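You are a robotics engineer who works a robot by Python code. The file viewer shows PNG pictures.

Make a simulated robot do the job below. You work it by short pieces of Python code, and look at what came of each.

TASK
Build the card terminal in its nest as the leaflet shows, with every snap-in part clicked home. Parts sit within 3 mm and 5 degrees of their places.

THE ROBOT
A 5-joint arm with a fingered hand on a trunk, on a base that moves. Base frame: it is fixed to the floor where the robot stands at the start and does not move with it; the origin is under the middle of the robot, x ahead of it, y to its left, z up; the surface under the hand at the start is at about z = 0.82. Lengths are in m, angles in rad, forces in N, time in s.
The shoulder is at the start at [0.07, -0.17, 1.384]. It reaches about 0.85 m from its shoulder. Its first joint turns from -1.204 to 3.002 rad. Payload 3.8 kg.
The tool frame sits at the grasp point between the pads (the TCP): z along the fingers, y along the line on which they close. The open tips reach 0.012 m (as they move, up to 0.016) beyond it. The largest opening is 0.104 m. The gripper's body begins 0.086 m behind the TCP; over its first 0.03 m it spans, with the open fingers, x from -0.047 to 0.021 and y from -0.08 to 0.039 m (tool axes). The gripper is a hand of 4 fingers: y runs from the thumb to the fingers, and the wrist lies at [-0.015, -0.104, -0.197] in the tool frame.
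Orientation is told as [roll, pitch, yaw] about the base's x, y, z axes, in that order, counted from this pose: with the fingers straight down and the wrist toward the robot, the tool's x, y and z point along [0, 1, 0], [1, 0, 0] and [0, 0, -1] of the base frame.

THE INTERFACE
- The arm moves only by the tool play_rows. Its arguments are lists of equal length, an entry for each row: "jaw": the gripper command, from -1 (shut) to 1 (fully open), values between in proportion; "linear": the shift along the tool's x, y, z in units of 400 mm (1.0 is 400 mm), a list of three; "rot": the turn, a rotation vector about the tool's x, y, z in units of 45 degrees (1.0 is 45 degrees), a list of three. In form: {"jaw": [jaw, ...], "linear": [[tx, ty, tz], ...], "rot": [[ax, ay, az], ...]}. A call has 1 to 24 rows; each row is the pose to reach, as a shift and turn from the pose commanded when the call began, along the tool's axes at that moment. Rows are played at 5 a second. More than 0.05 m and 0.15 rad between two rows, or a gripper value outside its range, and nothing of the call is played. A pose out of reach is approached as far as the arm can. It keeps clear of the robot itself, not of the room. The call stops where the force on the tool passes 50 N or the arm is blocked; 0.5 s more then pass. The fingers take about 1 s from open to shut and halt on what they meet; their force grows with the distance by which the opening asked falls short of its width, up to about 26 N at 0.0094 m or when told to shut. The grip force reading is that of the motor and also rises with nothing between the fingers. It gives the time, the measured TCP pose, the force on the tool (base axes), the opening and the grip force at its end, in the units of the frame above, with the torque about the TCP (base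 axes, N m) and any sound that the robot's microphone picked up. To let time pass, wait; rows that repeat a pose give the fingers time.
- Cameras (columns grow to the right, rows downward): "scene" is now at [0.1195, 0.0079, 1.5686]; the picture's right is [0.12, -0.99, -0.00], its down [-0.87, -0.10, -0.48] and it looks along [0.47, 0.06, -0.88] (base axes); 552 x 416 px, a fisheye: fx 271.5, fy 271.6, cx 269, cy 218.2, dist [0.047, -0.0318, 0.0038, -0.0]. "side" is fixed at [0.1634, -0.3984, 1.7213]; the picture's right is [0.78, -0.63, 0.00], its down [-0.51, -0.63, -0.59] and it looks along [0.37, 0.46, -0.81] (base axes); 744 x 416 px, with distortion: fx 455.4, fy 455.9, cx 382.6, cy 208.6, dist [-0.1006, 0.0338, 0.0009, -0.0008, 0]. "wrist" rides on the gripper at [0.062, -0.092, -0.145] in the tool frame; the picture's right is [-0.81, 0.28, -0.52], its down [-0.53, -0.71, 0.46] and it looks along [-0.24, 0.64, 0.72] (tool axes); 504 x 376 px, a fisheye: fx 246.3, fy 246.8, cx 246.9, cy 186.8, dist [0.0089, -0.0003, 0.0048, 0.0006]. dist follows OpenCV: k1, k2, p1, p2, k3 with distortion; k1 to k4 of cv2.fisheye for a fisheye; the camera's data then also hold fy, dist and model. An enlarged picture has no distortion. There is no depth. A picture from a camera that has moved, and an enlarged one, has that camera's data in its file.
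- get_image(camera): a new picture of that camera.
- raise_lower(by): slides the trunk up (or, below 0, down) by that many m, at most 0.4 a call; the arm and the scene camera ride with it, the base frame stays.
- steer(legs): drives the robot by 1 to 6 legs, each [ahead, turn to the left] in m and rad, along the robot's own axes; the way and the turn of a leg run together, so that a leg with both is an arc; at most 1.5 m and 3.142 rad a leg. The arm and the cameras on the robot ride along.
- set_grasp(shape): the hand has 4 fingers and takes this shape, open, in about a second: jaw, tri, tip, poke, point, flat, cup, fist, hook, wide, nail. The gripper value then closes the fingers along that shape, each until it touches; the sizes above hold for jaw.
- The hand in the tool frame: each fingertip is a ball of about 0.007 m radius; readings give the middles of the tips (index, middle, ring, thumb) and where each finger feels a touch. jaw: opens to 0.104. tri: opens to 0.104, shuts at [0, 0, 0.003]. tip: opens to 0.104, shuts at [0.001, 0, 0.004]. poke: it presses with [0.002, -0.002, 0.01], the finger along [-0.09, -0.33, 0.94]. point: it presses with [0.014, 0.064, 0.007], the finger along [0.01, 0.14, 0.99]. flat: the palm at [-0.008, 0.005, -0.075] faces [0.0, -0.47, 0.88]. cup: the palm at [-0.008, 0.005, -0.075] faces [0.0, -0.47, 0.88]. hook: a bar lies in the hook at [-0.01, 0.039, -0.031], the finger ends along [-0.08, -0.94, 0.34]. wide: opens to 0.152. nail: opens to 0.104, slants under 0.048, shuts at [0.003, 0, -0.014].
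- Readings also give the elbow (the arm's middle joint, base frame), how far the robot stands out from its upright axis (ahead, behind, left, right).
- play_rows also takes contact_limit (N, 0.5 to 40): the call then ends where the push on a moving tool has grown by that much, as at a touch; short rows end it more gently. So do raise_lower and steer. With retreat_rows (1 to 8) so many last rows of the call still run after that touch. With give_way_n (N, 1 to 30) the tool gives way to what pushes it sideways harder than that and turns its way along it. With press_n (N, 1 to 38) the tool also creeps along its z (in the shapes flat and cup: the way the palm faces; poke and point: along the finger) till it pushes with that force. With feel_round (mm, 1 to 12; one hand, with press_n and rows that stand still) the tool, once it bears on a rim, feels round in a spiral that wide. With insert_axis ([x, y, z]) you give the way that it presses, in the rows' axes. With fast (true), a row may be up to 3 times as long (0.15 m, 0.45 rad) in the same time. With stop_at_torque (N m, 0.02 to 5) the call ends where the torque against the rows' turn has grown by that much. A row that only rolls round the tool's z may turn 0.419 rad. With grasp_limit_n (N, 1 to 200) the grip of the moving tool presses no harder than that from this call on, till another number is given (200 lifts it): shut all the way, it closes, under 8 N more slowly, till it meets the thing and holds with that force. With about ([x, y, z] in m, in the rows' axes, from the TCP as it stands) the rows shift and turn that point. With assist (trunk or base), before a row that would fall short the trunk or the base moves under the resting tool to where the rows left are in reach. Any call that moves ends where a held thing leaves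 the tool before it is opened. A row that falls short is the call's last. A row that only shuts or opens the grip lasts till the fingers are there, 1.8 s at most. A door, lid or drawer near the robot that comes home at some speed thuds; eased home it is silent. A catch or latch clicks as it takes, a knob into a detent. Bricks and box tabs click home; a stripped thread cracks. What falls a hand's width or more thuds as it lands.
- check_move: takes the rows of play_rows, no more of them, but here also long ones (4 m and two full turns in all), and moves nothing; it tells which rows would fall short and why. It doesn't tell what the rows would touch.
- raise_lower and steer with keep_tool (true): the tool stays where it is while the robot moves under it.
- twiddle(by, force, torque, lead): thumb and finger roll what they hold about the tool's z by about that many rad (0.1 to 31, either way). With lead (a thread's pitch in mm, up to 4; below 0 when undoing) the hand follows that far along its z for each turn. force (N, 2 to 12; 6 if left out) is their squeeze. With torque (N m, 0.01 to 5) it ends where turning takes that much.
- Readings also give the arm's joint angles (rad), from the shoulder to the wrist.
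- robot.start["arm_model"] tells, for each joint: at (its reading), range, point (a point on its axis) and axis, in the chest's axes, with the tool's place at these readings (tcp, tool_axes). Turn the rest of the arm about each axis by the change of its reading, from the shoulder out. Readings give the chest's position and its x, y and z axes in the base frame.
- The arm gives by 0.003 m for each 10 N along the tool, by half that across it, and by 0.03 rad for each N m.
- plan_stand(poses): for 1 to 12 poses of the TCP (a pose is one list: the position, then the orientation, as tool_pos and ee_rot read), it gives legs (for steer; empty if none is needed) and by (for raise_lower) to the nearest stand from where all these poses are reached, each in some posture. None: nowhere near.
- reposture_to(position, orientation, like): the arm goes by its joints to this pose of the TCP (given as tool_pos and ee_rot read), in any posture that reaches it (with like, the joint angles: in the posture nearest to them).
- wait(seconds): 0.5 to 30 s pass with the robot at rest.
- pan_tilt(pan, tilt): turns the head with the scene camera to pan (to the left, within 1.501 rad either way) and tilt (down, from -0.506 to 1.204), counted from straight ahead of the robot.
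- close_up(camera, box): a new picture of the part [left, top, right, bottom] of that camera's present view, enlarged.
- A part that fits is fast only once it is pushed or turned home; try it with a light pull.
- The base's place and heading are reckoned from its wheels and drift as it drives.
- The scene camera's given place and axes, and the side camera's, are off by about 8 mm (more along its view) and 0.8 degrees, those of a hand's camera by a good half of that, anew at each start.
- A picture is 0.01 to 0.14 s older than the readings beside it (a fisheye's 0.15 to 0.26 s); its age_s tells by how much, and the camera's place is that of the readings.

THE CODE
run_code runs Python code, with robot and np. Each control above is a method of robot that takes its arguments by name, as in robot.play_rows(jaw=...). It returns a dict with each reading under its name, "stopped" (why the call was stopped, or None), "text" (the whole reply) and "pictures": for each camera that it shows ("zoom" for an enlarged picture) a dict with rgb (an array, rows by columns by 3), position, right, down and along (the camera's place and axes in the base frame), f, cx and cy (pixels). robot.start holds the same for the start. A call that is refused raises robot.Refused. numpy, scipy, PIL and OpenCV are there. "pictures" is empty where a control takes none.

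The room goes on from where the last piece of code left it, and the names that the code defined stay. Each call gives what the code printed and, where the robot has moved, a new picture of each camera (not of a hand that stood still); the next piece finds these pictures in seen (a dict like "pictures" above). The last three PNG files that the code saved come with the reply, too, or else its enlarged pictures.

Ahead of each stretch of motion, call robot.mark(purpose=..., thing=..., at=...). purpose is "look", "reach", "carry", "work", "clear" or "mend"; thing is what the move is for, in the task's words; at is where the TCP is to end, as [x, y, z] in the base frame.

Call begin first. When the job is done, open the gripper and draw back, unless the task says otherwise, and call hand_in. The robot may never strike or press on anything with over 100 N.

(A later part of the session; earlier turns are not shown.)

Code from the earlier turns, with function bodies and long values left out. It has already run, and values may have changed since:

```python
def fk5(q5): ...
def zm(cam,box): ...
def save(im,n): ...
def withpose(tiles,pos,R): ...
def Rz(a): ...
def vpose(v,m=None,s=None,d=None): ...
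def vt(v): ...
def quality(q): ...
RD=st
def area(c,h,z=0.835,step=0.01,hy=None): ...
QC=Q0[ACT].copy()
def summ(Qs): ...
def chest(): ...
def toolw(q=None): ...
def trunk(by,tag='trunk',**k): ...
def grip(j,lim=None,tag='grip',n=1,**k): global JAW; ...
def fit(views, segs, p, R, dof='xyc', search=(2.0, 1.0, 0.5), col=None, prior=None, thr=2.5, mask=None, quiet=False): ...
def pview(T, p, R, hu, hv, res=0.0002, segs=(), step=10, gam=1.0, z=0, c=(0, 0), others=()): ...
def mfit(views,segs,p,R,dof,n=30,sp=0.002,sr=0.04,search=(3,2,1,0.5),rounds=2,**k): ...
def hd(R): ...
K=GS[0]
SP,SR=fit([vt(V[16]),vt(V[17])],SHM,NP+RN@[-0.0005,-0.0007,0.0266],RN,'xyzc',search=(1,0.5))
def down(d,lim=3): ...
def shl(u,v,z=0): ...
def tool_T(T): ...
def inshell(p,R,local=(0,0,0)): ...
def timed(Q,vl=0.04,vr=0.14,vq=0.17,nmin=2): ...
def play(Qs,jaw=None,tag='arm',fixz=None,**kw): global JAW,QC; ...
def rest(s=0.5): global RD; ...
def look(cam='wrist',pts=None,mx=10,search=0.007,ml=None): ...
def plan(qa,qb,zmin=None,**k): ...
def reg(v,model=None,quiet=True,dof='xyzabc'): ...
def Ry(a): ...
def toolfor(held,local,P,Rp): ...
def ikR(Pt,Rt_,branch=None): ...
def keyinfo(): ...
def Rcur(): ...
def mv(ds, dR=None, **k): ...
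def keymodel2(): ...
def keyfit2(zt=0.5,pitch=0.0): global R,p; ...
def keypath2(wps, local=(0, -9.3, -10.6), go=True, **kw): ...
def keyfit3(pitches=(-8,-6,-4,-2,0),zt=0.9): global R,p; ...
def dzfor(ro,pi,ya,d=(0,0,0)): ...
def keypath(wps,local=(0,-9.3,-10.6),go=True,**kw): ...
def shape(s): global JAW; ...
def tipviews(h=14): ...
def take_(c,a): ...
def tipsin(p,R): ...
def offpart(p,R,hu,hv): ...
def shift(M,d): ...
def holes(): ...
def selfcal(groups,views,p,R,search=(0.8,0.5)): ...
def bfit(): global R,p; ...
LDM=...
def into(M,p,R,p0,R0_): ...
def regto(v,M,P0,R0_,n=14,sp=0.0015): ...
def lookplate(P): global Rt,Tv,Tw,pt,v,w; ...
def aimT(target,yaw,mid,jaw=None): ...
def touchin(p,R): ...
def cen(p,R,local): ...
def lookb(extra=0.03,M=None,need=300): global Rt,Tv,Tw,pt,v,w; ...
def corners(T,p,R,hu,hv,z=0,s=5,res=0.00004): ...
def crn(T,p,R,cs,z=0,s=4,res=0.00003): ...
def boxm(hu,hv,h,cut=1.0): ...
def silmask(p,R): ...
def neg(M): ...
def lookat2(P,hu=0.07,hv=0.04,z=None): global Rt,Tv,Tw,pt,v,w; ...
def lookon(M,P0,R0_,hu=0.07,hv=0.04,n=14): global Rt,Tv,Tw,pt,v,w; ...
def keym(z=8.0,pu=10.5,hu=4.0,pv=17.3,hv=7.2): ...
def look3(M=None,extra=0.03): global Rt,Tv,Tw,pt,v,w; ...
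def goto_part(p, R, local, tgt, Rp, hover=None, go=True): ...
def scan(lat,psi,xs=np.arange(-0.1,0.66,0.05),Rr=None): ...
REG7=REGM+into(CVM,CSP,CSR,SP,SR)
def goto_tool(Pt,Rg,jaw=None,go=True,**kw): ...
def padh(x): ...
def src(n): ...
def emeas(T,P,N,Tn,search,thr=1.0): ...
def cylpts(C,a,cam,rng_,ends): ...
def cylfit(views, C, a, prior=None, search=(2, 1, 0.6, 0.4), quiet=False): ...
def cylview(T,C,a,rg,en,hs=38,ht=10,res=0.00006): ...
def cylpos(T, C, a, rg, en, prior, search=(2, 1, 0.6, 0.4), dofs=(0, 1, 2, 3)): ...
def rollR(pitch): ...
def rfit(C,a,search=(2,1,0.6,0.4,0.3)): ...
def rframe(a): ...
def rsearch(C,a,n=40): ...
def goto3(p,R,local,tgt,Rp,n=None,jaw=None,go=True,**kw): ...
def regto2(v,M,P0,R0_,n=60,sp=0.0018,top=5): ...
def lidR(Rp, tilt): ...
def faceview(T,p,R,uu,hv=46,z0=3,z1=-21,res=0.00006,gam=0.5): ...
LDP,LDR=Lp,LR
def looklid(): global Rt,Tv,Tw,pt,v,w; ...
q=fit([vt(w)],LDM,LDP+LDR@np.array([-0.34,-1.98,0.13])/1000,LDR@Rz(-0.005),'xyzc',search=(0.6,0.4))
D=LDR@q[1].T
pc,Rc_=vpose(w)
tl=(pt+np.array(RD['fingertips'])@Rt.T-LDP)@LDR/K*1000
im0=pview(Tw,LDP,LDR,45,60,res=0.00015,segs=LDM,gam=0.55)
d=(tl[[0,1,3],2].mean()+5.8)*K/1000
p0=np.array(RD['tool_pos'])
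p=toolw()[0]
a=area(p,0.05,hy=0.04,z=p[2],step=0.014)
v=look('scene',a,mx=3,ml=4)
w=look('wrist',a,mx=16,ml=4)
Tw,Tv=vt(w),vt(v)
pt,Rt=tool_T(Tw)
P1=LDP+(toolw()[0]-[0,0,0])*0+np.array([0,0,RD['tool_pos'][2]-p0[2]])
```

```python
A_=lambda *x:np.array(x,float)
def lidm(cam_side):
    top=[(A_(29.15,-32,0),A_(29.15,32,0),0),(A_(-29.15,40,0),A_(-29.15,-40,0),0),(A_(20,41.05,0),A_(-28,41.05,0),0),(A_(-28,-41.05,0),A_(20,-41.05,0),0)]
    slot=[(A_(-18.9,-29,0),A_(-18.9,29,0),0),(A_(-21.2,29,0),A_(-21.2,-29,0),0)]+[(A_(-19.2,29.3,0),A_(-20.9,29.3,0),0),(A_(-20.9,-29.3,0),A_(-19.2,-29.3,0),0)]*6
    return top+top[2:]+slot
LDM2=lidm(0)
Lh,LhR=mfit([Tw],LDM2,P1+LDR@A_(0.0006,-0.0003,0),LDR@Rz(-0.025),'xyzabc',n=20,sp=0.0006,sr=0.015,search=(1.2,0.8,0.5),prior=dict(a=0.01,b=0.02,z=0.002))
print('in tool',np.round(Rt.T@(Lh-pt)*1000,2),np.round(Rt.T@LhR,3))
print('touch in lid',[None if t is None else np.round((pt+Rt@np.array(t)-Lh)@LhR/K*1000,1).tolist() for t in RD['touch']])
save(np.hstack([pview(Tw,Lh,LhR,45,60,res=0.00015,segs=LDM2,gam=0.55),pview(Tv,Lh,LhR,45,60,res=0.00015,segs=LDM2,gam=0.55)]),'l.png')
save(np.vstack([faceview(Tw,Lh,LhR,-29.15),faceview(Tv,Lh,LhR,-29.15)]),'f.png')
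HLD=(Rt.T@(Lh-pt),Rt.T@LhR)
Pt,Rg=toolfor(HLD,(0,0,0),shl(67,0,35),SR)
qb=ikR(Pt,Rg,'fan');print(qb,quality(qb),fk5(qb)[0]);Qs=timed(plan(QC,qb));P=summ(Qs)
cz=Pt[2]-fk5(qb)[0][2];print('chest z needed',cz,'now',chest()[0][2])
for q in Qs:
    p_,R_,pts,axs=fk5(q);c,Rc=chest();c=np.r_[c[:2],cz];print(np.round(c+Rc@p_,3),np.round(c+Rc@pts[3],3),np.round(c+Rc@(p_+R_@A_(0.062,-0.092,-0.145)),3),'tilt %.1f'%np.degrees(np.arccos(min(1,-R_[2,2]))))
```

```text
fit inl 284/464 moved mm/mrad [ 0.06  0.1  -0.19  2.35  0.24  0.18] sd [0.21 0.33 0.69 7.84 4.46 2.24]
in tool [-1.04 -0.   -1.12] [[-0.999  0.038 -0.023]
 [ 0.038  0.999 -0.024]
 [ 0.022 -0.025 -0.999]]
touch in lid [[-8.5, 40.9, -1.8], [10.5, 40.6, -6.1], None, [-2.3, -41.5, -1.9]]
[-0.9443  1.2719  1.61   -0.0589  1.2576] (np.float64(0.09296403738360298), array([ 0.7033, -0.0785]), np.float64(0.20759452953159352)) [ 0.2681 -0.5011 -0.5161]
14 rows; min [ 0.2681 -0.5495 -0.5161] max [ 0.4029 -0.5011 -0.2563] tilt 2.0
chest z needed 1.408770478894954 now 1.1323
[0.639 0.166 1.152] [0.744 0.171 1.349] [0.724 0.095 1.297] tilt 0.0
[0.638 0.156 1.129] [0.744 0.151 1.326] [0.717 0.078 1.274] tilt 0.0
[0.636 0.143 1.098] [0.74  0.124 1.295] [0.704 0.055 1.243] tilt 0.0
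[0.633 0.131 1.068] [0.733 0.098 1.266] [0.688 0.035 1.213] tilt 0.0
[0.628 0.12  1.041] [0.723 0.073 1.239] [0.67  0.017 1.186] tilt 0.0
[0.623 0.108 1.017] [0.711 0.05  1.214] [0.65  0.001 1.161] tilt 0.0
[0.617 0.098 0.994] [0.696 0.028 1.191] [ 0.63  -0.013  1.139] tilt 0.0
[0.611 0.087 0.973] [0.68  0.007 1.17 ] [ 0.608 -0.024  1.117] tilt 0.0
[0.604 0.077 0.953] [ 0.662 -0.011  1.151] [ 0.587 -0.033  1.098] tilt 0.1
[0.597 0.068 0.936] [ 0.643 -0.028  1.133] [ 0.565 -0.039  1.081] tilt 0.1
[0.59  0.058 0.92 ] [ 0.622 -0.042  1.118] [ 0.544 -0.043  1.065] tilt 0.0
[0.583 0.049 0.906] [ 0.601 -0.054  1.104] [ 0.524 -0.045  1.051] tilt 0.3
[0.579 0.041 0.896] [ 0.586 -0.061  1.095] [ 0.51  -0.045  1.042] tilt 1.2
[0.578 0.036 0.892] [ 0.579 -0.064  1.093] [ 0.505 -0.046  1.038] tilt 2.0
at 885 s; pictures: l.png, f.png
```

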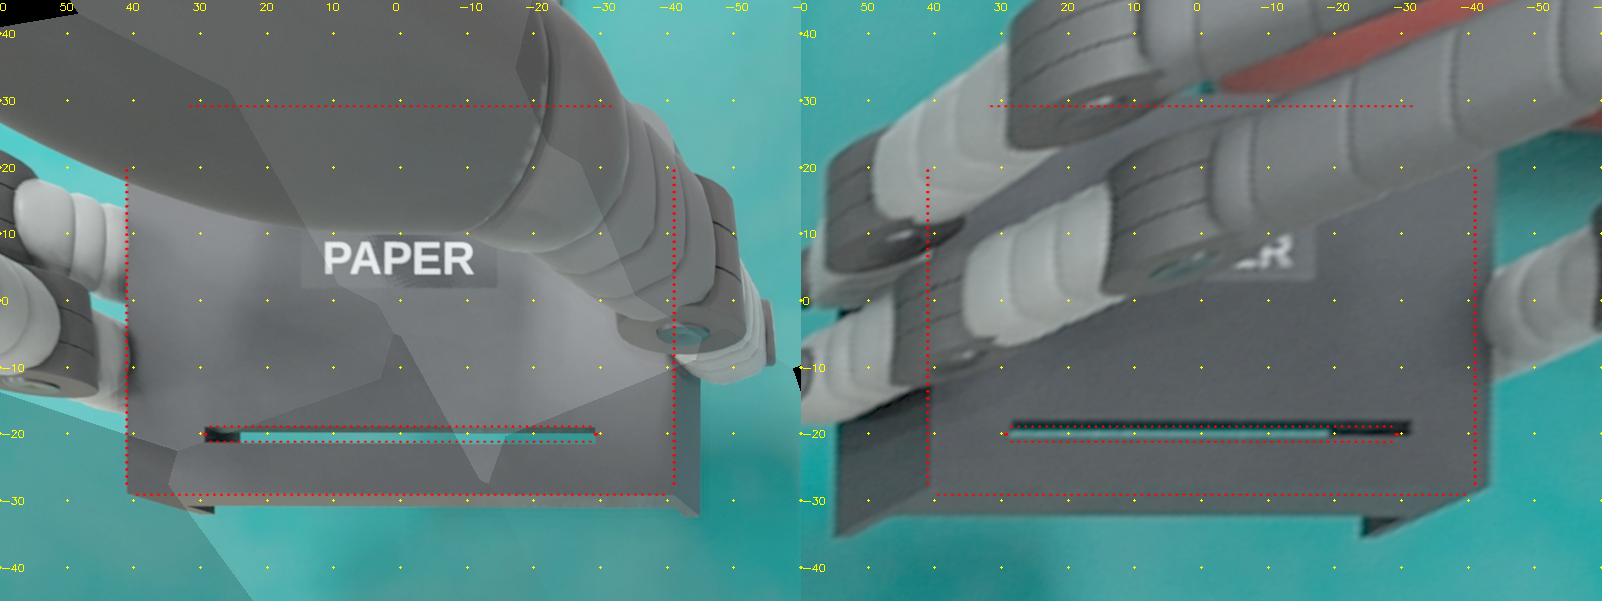

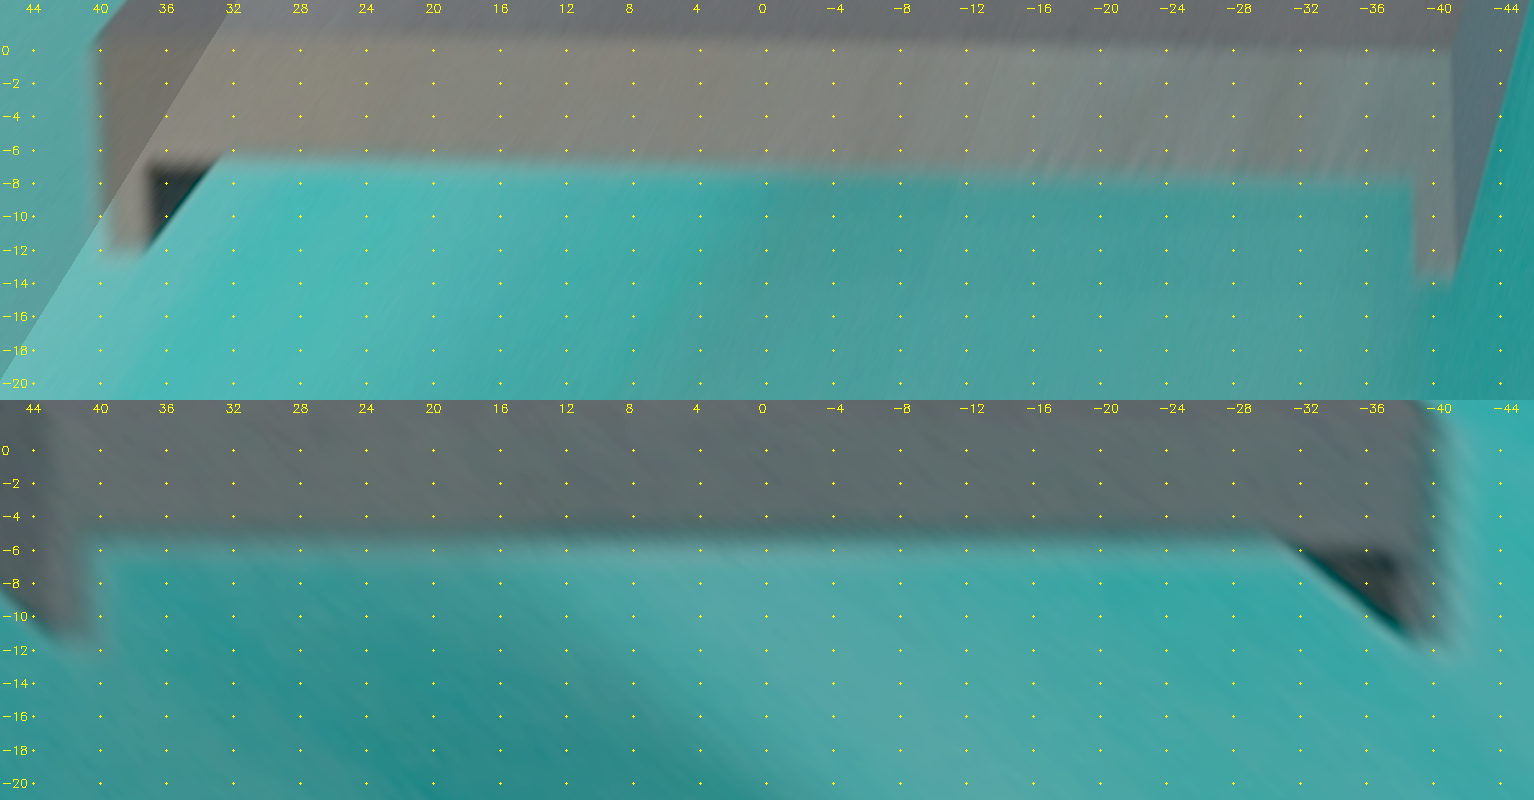

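```python
Rl=Rz(hd(LhR));HLD=(Rt.T@(Lh-pt),Rt.T@Rl)
Pt,Rg=toolfor(HLD,(0,0,0),shl(68,0,36),SR)
robot.mark(purpose='carry',thing='paper lid',at=list(np.array(RD['tool_pos'])+(Pt-toolw()[0])))
qb=ikR(Pt,Rg,'fan');cz=Pt[2]-fk5(qb)[0][2]
trunk(cz-chest()[0][2])
assert RD['grip_force']>5 and RD['gripper_width']>0.07
qb=ikR(Pt,Rg,'fan');Qs=timed(plan(QC,qb));P=summ(Qs);assert P[:,2].min()+chest()[0][2]>0.888
play(Qs);rest()
print(RD['touch'])
def look4(M=None):
    global w,v,Tw,Tv,pt,Rt
    M=REG7 if M is None else M
    p=toolw()[0];v=look('scene',np.vstack([area(SP,0.1,hy=0.04,z=0.86,step=0.02),area(p,0.035,hy=0.045,z=p[2],step=0.02)]),mx=5,ml=4)
    w=look('wrist',np.vstack([area(p,0.035,hy=0.045,z=p[2],step=0.015),area(SP,0.1,hy=0.04,z=0.857,step=0.018)]),mx=24,ml=3);Tw=regto(w,M,SP,SR,n=36,sp=0.0018);Tv=reg(v,M);pt,Rt=tool_T(Tw)
    print('tool in shell (camera)',np.round((pt-SP)@SR/K*1000,2),' (arm)',np.round((toolw()[0]-SP)@SR/K*1000,2))
look4()
Lh,LhR=pt+Rt@HLD[0],Rt@HLD[1];inshell(Lh,LhR)
save(np.hstack([pview(Tw,Lh,LhR,45,60,res=0.00015,segs=LDM2,gam=0.55),pview(Tv,Lh,LhR,45,60,res=0.00015,segs=LDM2,gam=0.55)]),'l.png')
save(np.hstack([pview(Tw,SP,SR,105,55,res=0.00022,segs=REG7,gam=0.7),pview(Tv,SP,SR,105,55,res=0.00022,segs=REG7,gam=0.7)]),'p.png')
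```

```text
trunk [0.616, 0.2116, 1.1657] F [-0.3, 0.1, -0.6] w 0.088 g 9.8 | touch: [[0.0088, 0.0413, -0.0004], [-0.0092, 0.042, 0.004], -, [0.0001, -0.0413, 0.0017]]
  chest z 1.4125 moved 0.2802 dq [ 1. -3.  3. -3. -3.]
14 rows; min [ 0.2687 -0.5502 -0.5183] max [ 0.4027 -0.5019 -0.2563] tilt 0.2
arm [0.5681, 0.0728, 0.8926] F [0.3, -0.9, 0.2] w 0.0856 g 9.6 | touch: [[0.008, 0.0409, -0.0004], [-0.0091, 0.0416, 0.0045], -, [0.0003, -0.0429, 0.0017]]
  dq [  3.  -7.  -8.  11. -10.] chest z 1.413
rest z 0.893 w 0.0856 g 10.1 ['mean force: [0.05, 0.19, -0.27]', 'touch: [[0.0085, 0.0413, 0.0006], [-0.0088, 0.0418, 0.0041], -, [0.0, -0.0428, 0.0019]]']
[[0.0085, 0.0413, 0.0006], [-0.0088, 0.0418, 0.0041], None, [0.0, -0.0428, 0.0019]]
scene 95 96 good 90 d [ 1.2  1.  -0.7  0.   1.   1.4] stand [  8.3   5.7 -76.5]
wrist 9 9 good 7 d [ 0.3  0.2  0.4  0.2 -0.1  0.9] stand [  8.8   6.3 -76.1]
 regto wrist inl 756 shift [-0.4   0.47 -0.76] [ 0.   0.1 -5.6]
 reg scene inl 710 shift [-0.39  0.41  0.  ] [-0.  -0.  -3.5]
tool in shell (camera) [67.58 -1.46 36.67]  (arm) [65.45  1.44 35.77]
 in shell [68.61 -1.49 37.78] yaw 0.74 slope u,v -0.0 0.2 deg
at 893 s; pictures: scene, wrist, side, l.png, p.png
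```

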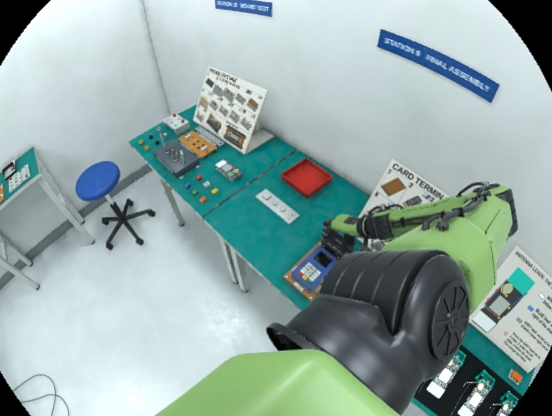

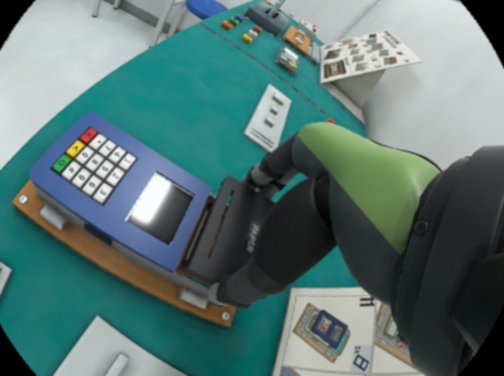

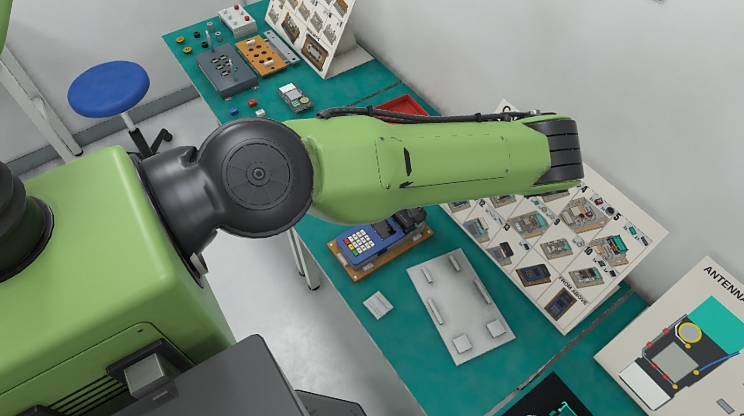

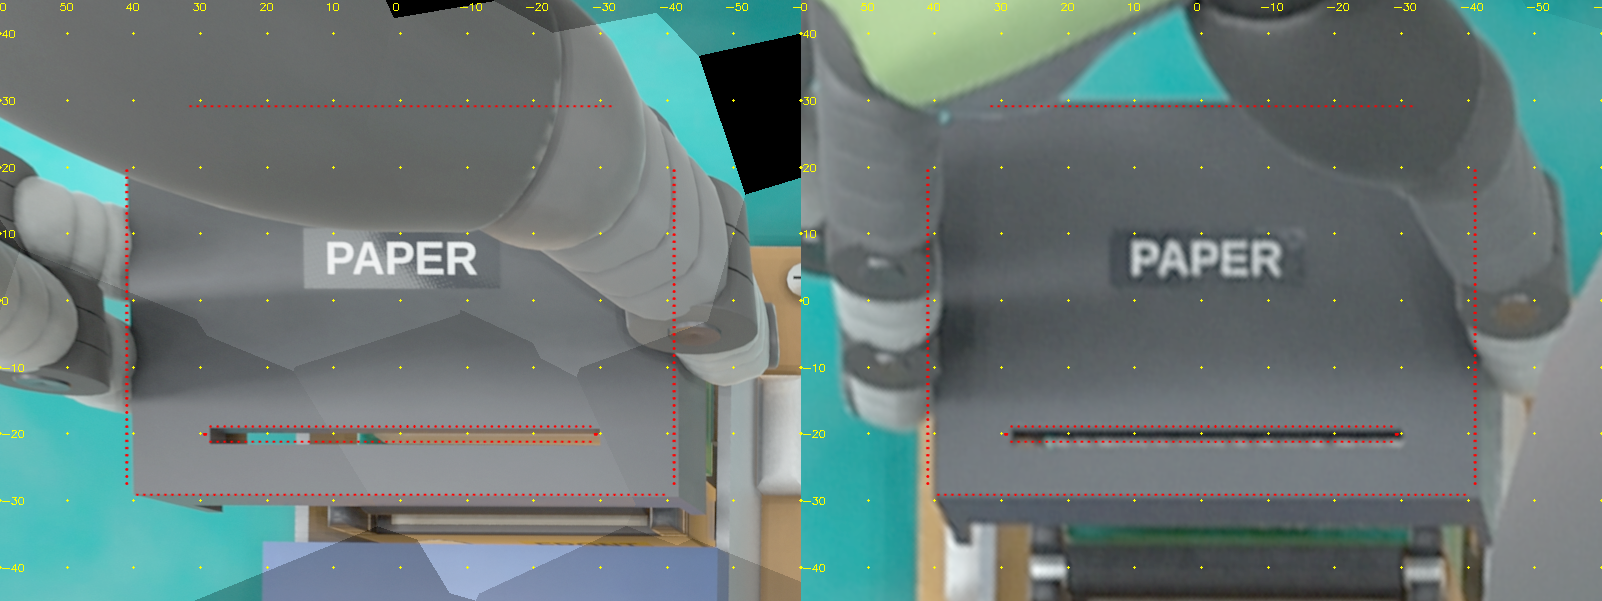

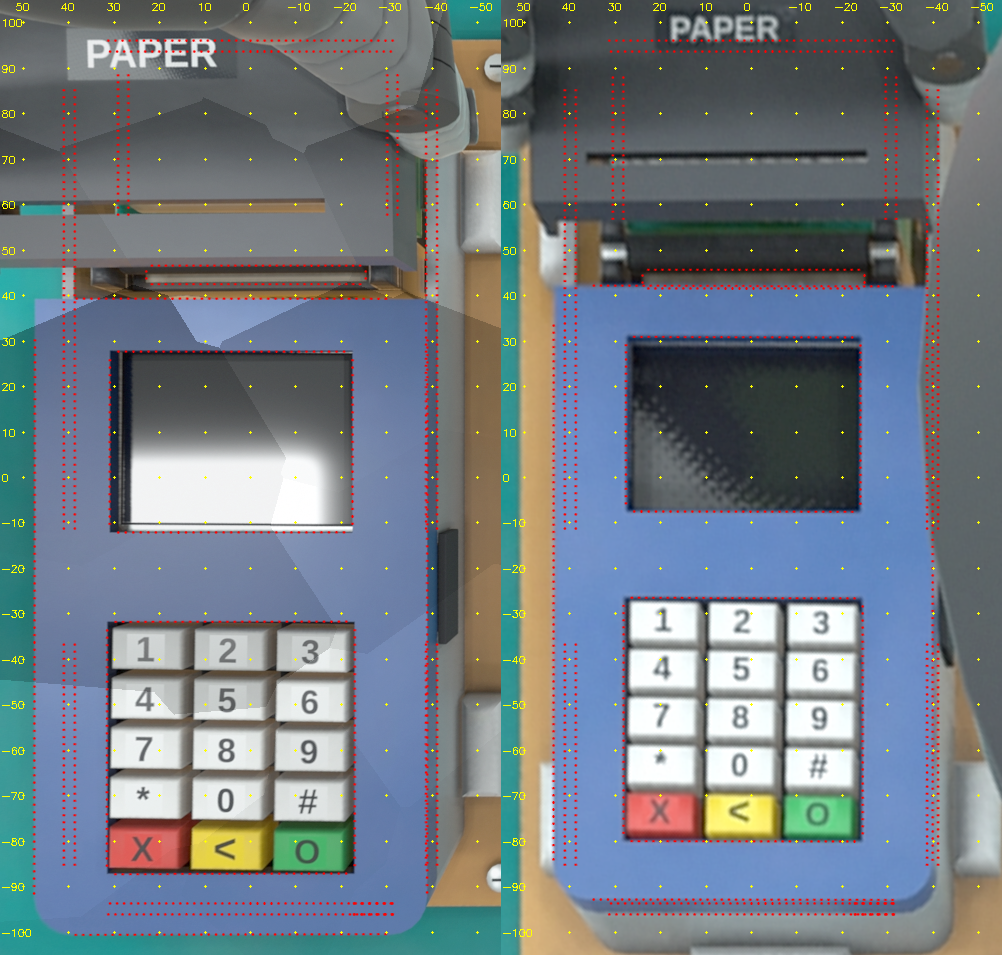

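```python
LDM3=LDM2+[(A_(-29.15,32,-7.6),A_(-29.15,-36,-7.6),0),(A_(-28,-41.05,-13.5),A_(-12,-41.05,-13.5),0)]
def lfit(p,R,n=20,**k):
    p,R=mfit([Tw,Tv],LDM2,p,R,'xyzabc',n=n,sp=0.0005,sr=0.012,search=(1.0,0.7,0.5),**k)
    inshell(p,R);print(' corners (bottom of walls)',[np.round(cen(p,R,c_),1).tolist() for c_ in ((-29.15,41,-13.3),(-29.15,-41,-13.3),(29.15,41,-13.3),(29.15,-41,-13.3))])
    save(np.hstack([pview(Tw,p,R,45,60,res=0.00015,segs=LDM3,gam=0.55),pview(Tv,p,R,45,60,res=0.00015,segs=LDM3,gam=0.55)]),'l.png');return p,R
Lh,LhR=lfit(Lh+LhR@A_(0,-0.0007,0),LhR)
print('in tool',np.round(Rt.T@(Lh-pt)*1000,2),np.round(Rt.T@LhR,3))
z=zm('side',[375,195,445,245]);save(z['rgb'],'s.png')
save(np.vstack([faceview(Tw,Lh,LhR,-29.15),faceview(Tv,Lh,LhR,-29.15)]),'f.png')
```

```text
fit inl 437/928 moved mm/mrad [-0.02 -0.02  0.04 -0.37 -0.04 -0.18] sd [0.07 0.08 0.15 2.04 2.23 1.43]
 in shell [68.25 -2.41 38.59] yaw 0.43 slope u,v 1.6 -0.1 deg
 corners (bottom of walls) [[39.2, 38.3, 24.4], [39.8, -43.7, 24.6], [97.5, 38.8, 26.0], [98.1, -43.2, 26.2]]
in tool [-0.71 -0.94 -1.94] [[-0.999  0.033  0.026]
 [ 0.033  0.999  0.004]
 [-0.026  0.005 -1.   ]]
at 893 s; pictures: l.png, s.png, f.png
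```

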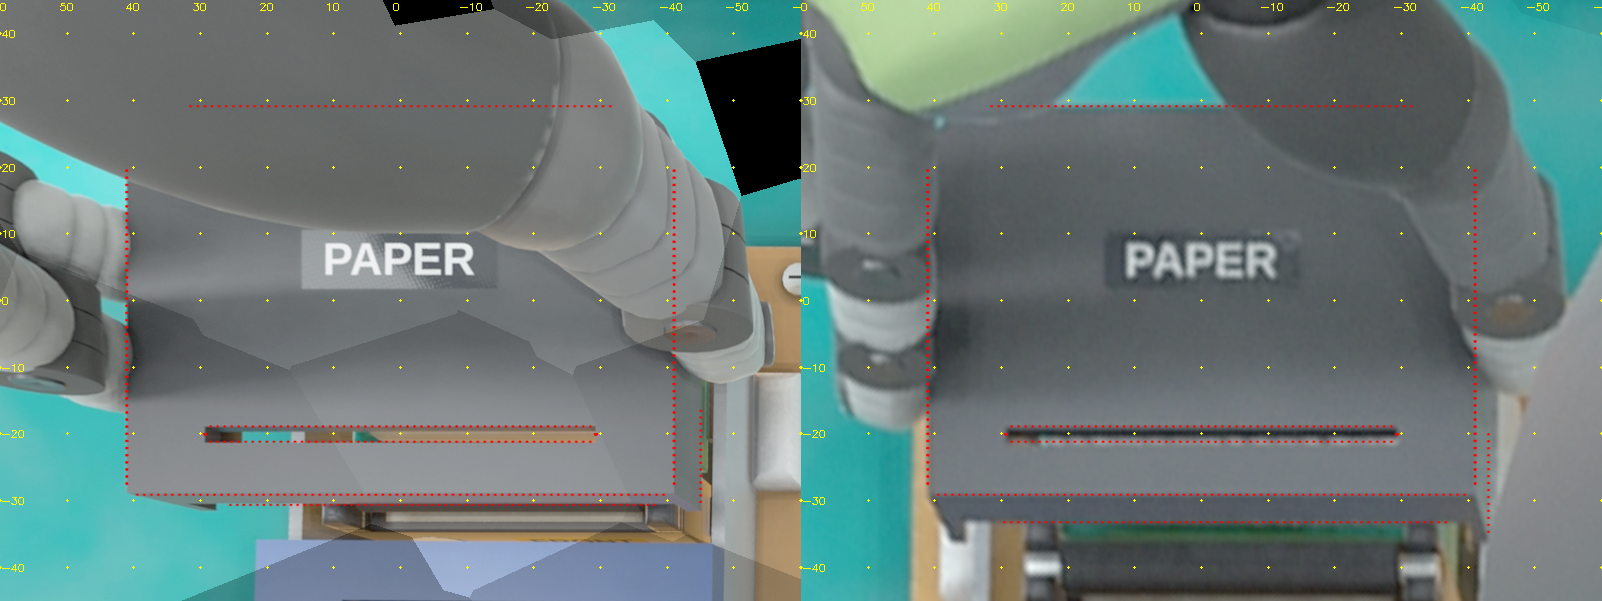

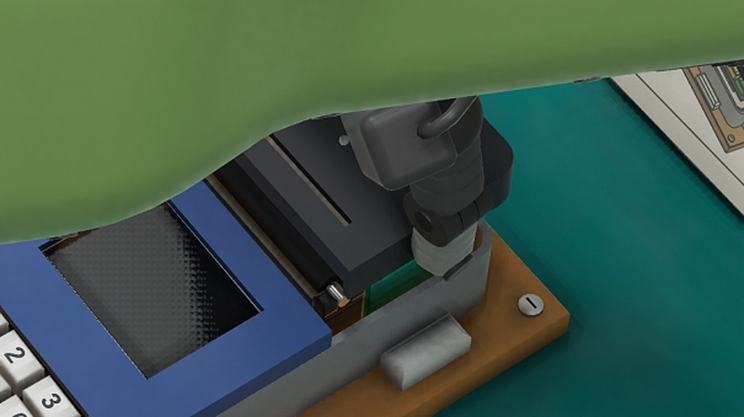

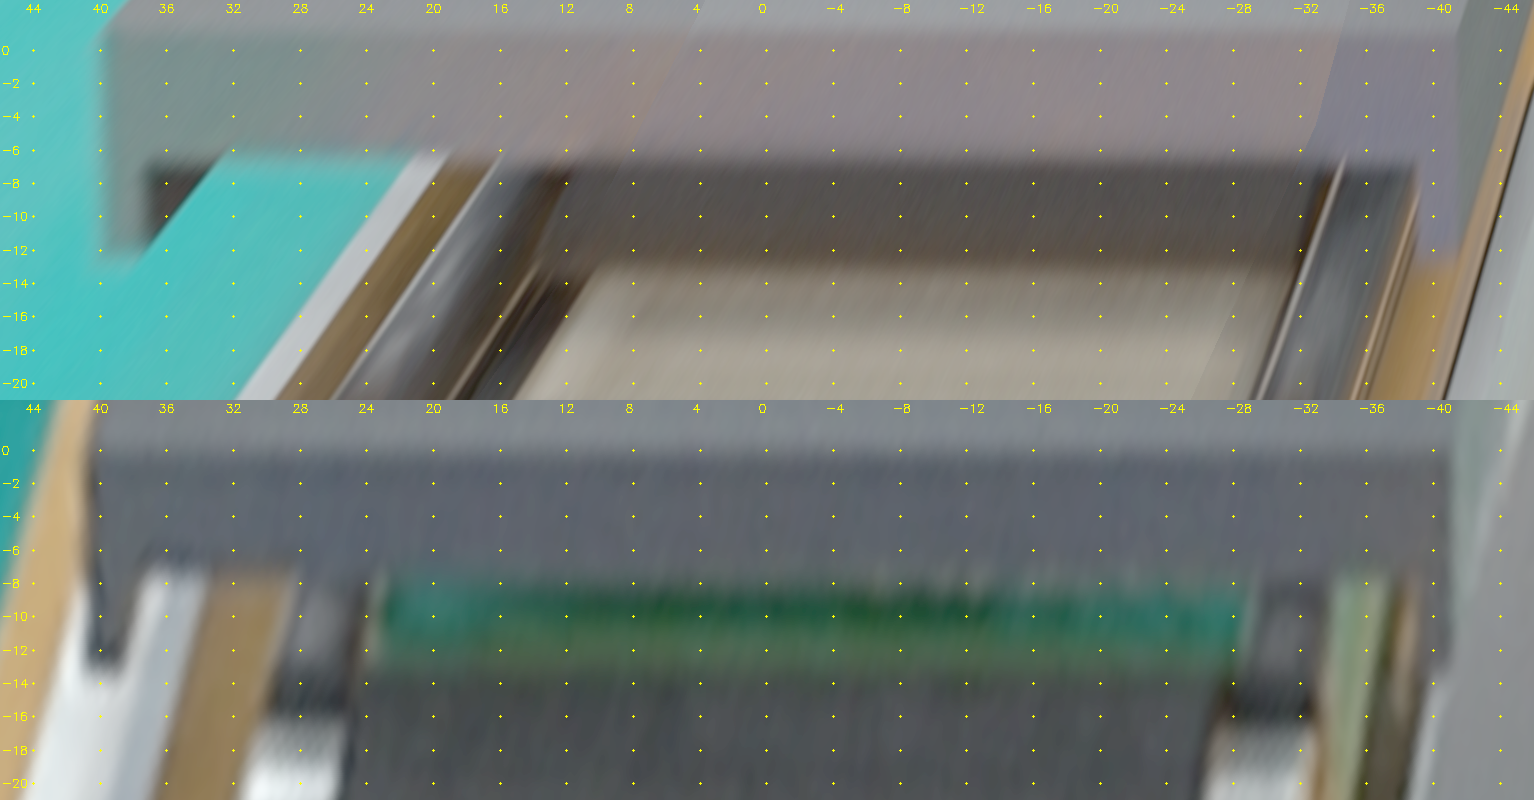

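```python
HLD=(Rt.T@(Lh-pt),Rt.T@LhR)
dz=goto_part(Lh,LhR,(0,0,-13),(67.3,0,10.5),SR@Ry(np.radians(-0.5)))
down(dz,3);rest()
look4()
Lh,LhR=lfit(pt+Rt@HLD[0],Rt@HLD[1])
print('in tool',np.round(Rt.T@(Lh-pt)*1000,2),np.round(Rt.T@LhR,3))
save(np.hstack([pview(Tw,SP,SR,105,55,res=0.00022,segs=REG7,gam=0.7),pview(Tv,SP,SR,105,55,res=0.00022,segs=REG7,gam=0.7)]),'p.png')
z=zm('side',[375,195,445,245]);save(z['rgb'],'s.png')
```

```text
rows 1 z path [2.4] left above target 17.6
path [0.567, 0.0755, 0.8963] F [-1.2, 0.1, 0.6] w 0.0856 g 10.2 | touch: [[0.0093, 0.0408, -0.0003], [-0.0084, 0.0422, 0.0041], -, [-0.0001, -0.0433, 0.0021]]
  dq [ -1.  -2.  -3.   2. -12.] chest z 1.413
trunk [0.5655, 0.0753, 0.879] F [-0.1, -1.3, -0.2] w 0.0858 g 9.5 | touch: [[0.0092, 0.0409, -0.0006], [-0.0083, 0.0426, 0.0031], -, [-0.0001, -0.0423, 0.002]]
  chest z 1.397 moved -0.0160 dq [  3.  -7.  -3.  -1. -15.]
rest z 0.8793 w 0.0858 g 10.1 ['mean force: [0.08, 0.01, -0.3]', 'touch: [[0.0079, 0.0407, 0.0006], [-0.009, 0.0418, 0.0038], -, [0.0001, -0.0433, 0.0026]]']
scene 96 98 good 93 d [ 1.2  0.4 -0.3  0.   0.8  1.1] stand [  8.6   4.9 -76.3]
wrist 3 3 good 3 d [ 1.   0.8  1.2  0.3 -0.4  0.2] stand [  8.7   5.5 -76.5]
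 regto wrist inl 716 shift [-1.09  0.83 -0.59] [ 0.1  0.1 -6.8]
 reg scene inl 746 shift [-0.29  0.53 -0.03] [-0.   0.  -3.4]
tool in shell (camera) [66.02  0.99 22.27]  (arm) [66.52  3.31 22.54]
fit inl 515/928 moved mm/mrad [-0.   -0.    0.01 -0.09  0.09 -0.04] sd [0.06 0.06 0.13 1.93 2.13 1.34]
 in shell [66.8   0.19 23.95] yaw 0.16 slope u,v 0.9 0.0 deg
 corners (bottom of walls) [[37.7, 41.1, 10.2], [38.0, -40.9, 10.2], [96.0, 41.3, 11.1], [96.3, -40.7, 11.1]]
in tool [-0.79 -0.78 -1.7 ] [[-0.999  0.037  0.025]
 [ 0.037  0.999  0.002]
 [-0.025  0.003 -1.   ]]
at 896 s; pictures: scene, wrist, side, l.png, p.png, s.png
```

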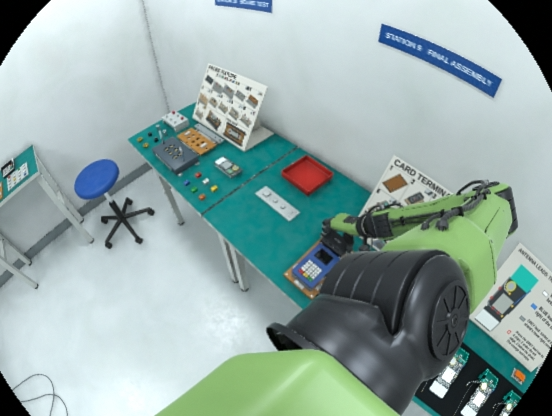

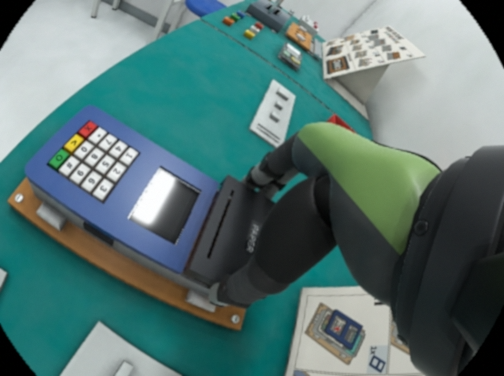

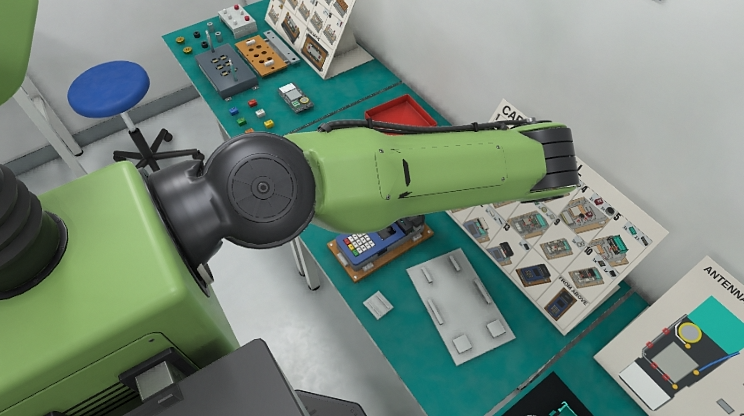

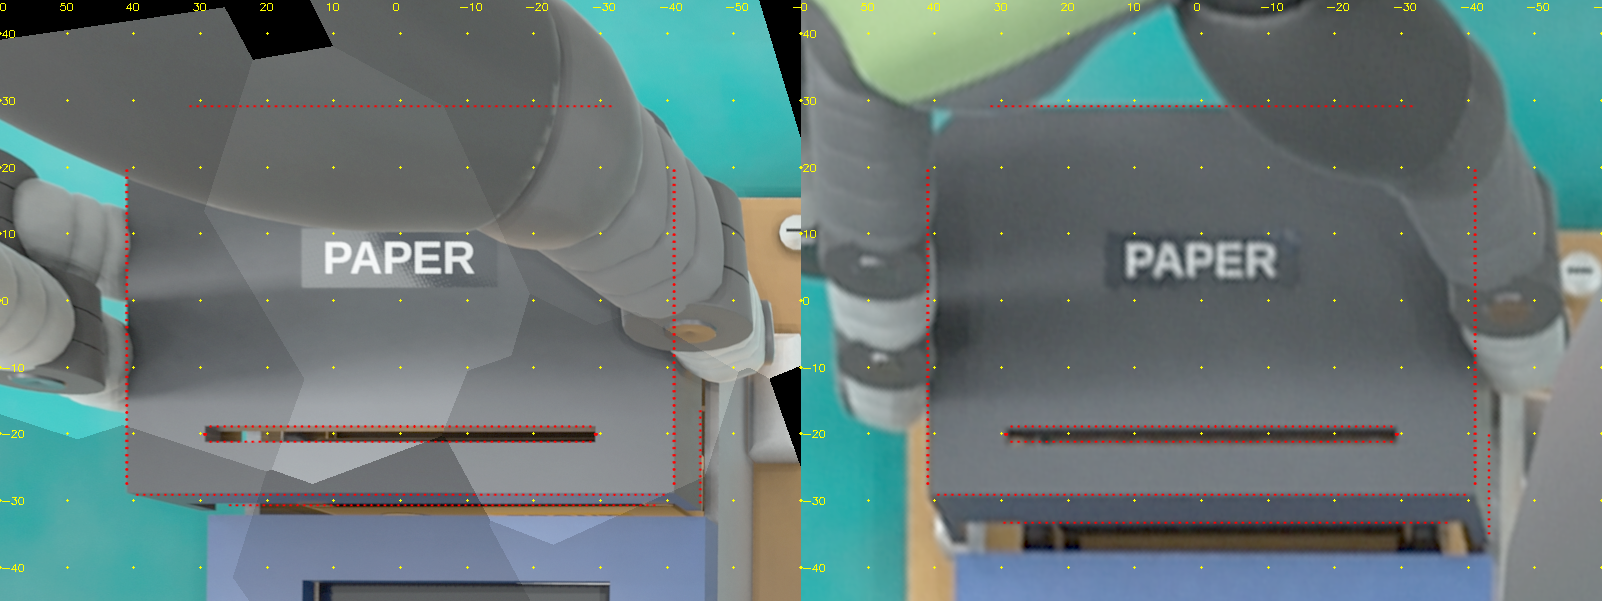

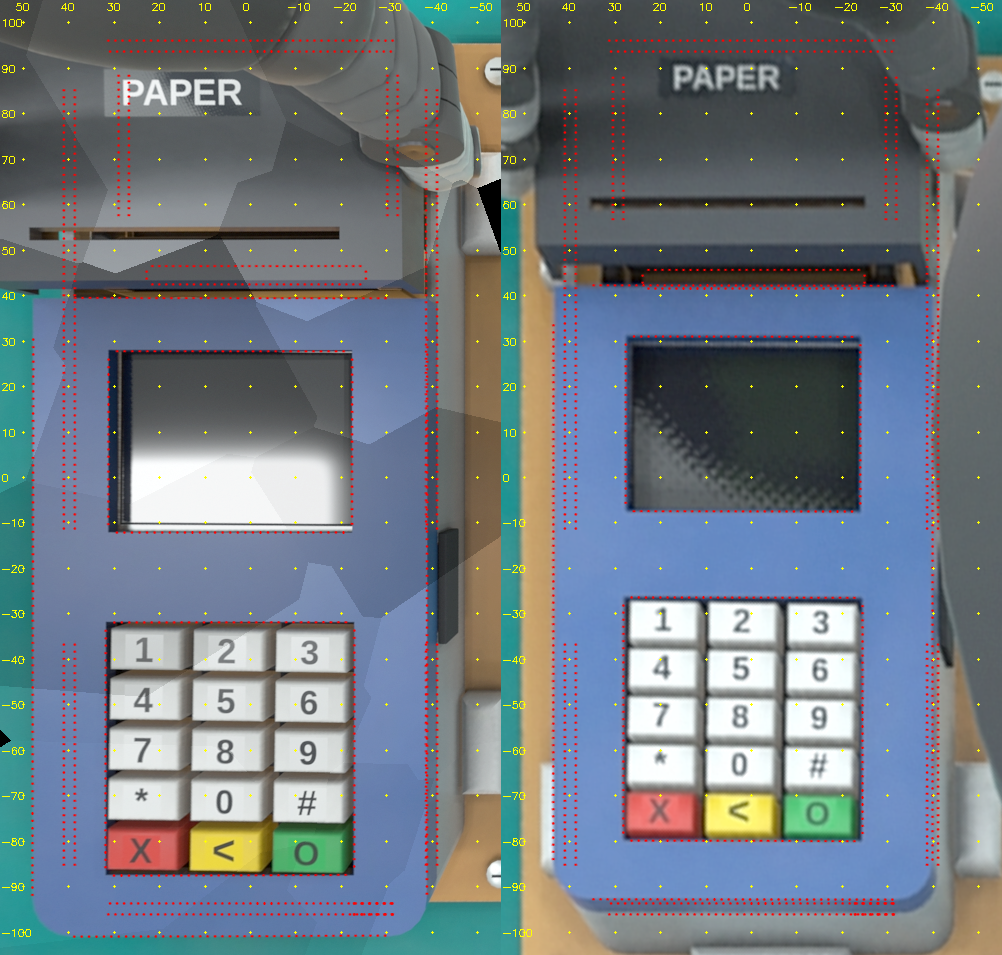

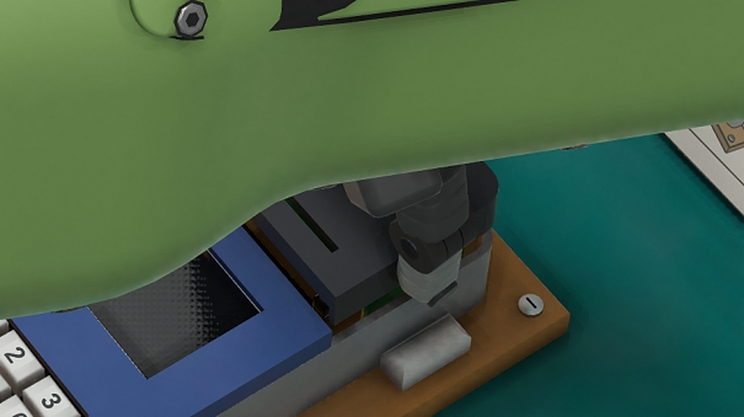

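```python
HLD=(Rt.T@(Lh-pt),Rt.T@LhR)
mv([(0.45,-0.1,-0.5)])
r=down(0.0125,3);rest()
look4()
Lh,LhR=lfit(pt+Rt@HLD[0],Rt@HLD[1])
print('in tool',np.round(Rt.T@(Lh-pt)*1000,2),np.round(Rt.T@LhR,3))
z=zm('side',[375,195,445,245]);save(z['rgb'],'s.png')
```

```text
tilt max 0.9 1 rows
path [0.5658, 0.075, 0.8791] F [-0.3, -0.5, -0.5] w 0.0858 g 9.7 | touch: [[0.0087, 0.0405, -0.0001], [-0.0086, 0.0422, 0.0037], -, [-0.0004, -0.0432, 0.0015]]
  dq [  0.  -4.  -0.   0. -13.] chest z 1.3973
trunk [0.5669, 0.0771, 0.8691] F [-0.1, -1.2, 2.2] w 0.0858 g 10.6 | touch: [[0.0097, 0.0402, -0.0009], [-0.0091, 0.0421, 0.004], -, [0.0, -0.0428, 0.0005]] | stopped: contact
  chest z 1.3852 moved -0.0121 dq [  0.  -0.  -3.   5. -11.]
rest z 0.8692 w 0.0858 g 10.0 ['mean force: [0.15, 0.08, 1.69]', 'touch: [[0.0087, 0.041, -0.0015], [-0.0086, 0.0423, 0.004], -, [-0.0002, -0.0432, 0.0015]]']
scene 98 101 good 96 d [ 0.9  0.2 -0.1  0.   0.7  0.9] stand [  9.    5.1 -76.2]
wrist 7 8 good 8 d [ 2.2  0.2  1.6  0.2 -0.5 -0.3] stand [  8.7   5.3 -76.1]
 regto wrist inl 745 shift [-0.47  0.42 -0.62] [-0.5  0.1 -4.3]
 reg scene inl 729 shift [-0.22  0.69 -0.04] [-0.   0.1 -3.2]
tool in shell (camera) [67.15  0.94 11.27]  (arm) [66.36  1.83 10.01]
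fit inl 538/928 moved mm/mrad [-0.    0.   -0.    0.04 -0.25 -0.03] sd [0.06 0.06 0.13 1.95 2.37 1.43]
 in shell [68.11 -0.15 13.64] yaw 0.12 slope u,v 0.0 0.5 deg
 corners (bottom of walls) [[38.9, 40.9, 0.7], [39.1, -41.1, -0.0], [97.2, 41.0, 0.7], [97.4, -41.0, 0.0]]
in tool [-0.98 -1.05 -2.4 ] [[-0.999  0.036  0.01 ]
 [ 0.036  0.999 -0.003]
 [-0.011 -0.002 -1.   ]]
at 898 s; pictures: scene, wrist, side, l.png, s.png
```

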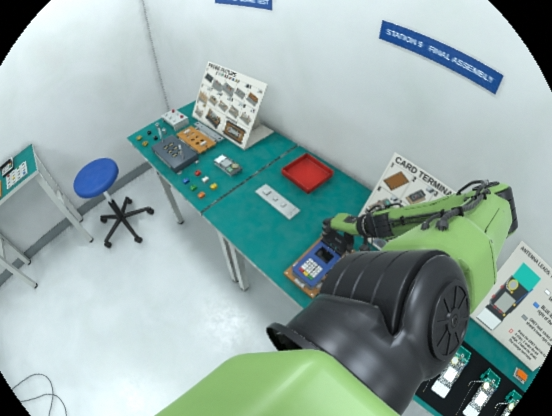

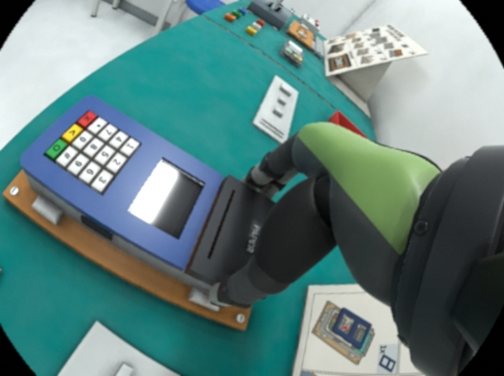

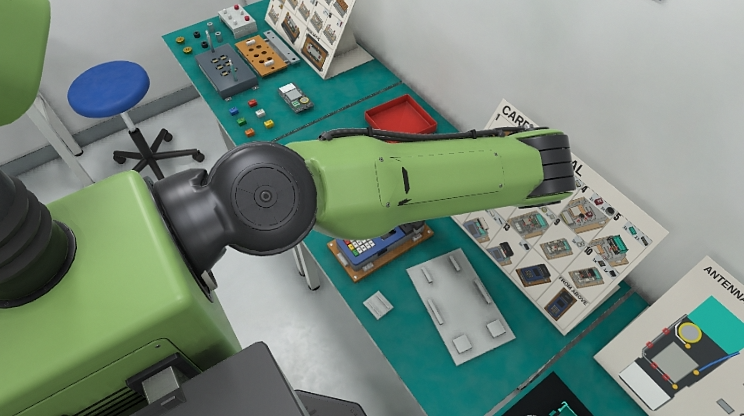

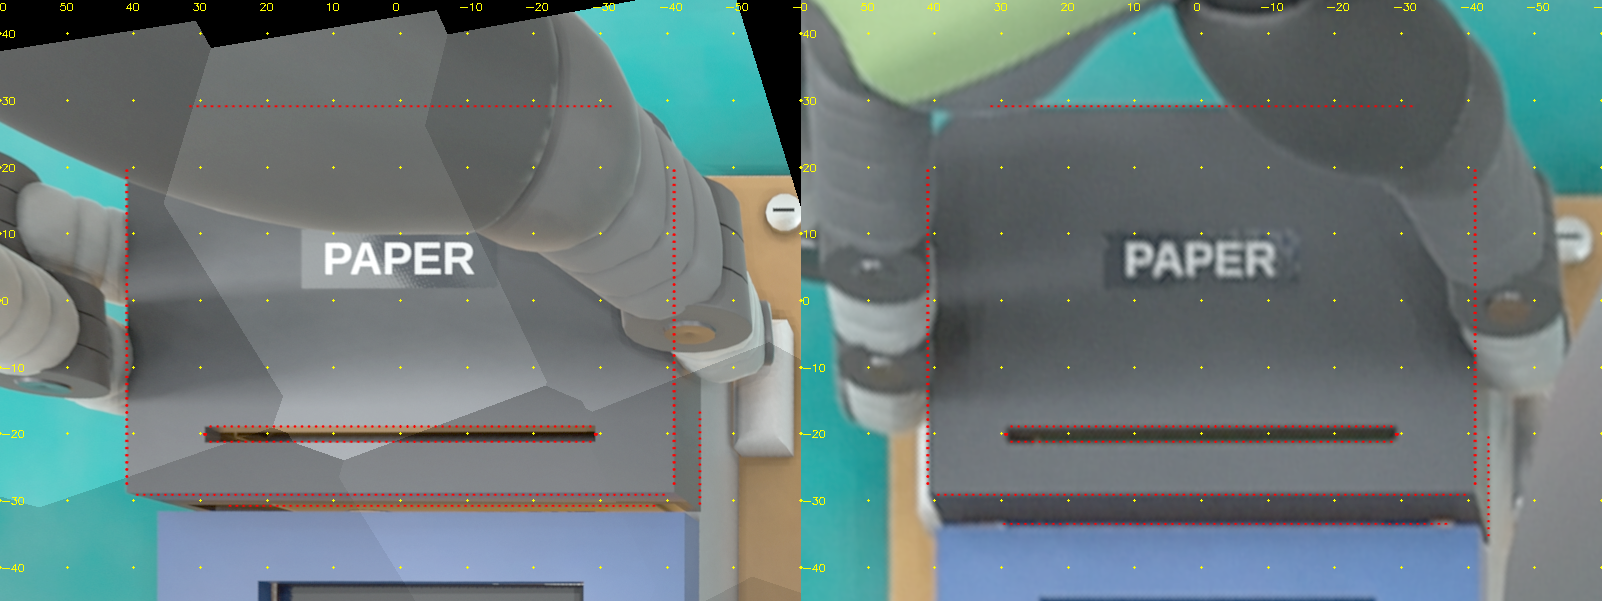

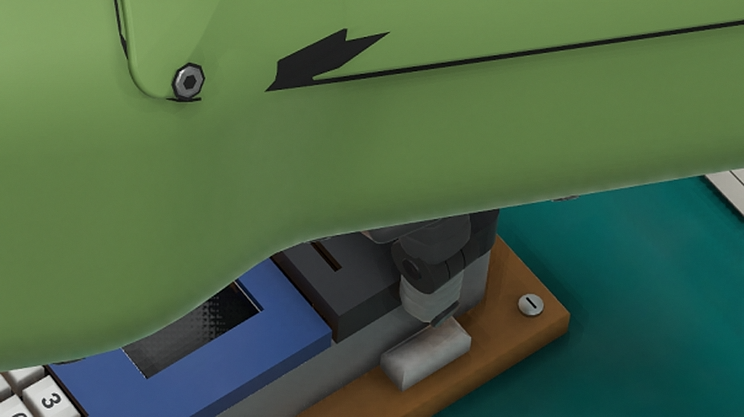

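```python
HLD=(Rt.T@(Lh-pt),Rt.T@LhR)
p0=np.array(RD['tool_pos']);robot.mark(purpose='work',thing='paper lid',at=[p0[0]-0.001,p0[1],p0[2]-0.002])
mv([(-1.1,0.0,0.1)],contact_limit=3)
look4()
Lh,LhR=lfit(pt+Rt@HLD[0],Rt@HLD[1],n=10)
print(RD['text'][-200:])
```

```text
tilt max 0.6 1 rows
path [0.5675, 0.0755, 0.8683] F [-0.1, -0.2, 1.8] w 0.0858 g 10.6 | touch: [[0.0093, 0.0418, -0.0006], [-0.0094, 0.0416, 0.0037], -, [0.0002, -0.0428, 0.0012]]
  dq [ 1. -3. -1. -2. -3.] chest z 1.3852
scene 98 101 good 96 d [ 0.6  0.  -0.   0.   0.6  0.8] stand [  9.2   5.2 -76.2]
wrist 11 9 good 7 d [ 1.3 -0.2  0.7 -0.1 -0.1 -0.3] stand [  8.9   5.1 -76.1]
 regto wrist inl 745 shift [-0.47  0.52 -0.73] [-0.2  0.2 -4.6]
 reg scene inl 733 shift [-0.28  0.56 -0.01] [-0.   0.  -3.3]
tool in shell (camera) [67.05  0.79 11.33]  (arm) [65.49  1.6  10.06]
fit inl 542/928 moved mm/mrad [ 0.02  0.06 -0.12  0.85  2.17  1.76] sd [0.07 0.07 0.16 2.28 4.   1.79]
 in shell [68.18 -0.05 13.36] yaw 0.36 slope u,v -0.4 0.7 deg
 corners (bottom of walls) [[38.7, 40.9, 0.7], [39.2, -41.1, -0.2], [97.0, 41.3, 0.3], [97.5, -40.7, -0.6]]
nds out: [0.343, 0.272, 0.309, 0.579]
chest position: [0.0596, -0.1861, 1.3852]
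chest axes: [[0.0175, 0.9998, 0.0002], [-0.9998, 0.0175, 0.0002], [0.0002, -0.0002, 1.0]]
head pan, tilt: [-0.75, 0.951]
at 898 s; pictures: scene, wrist, side, l.png
```

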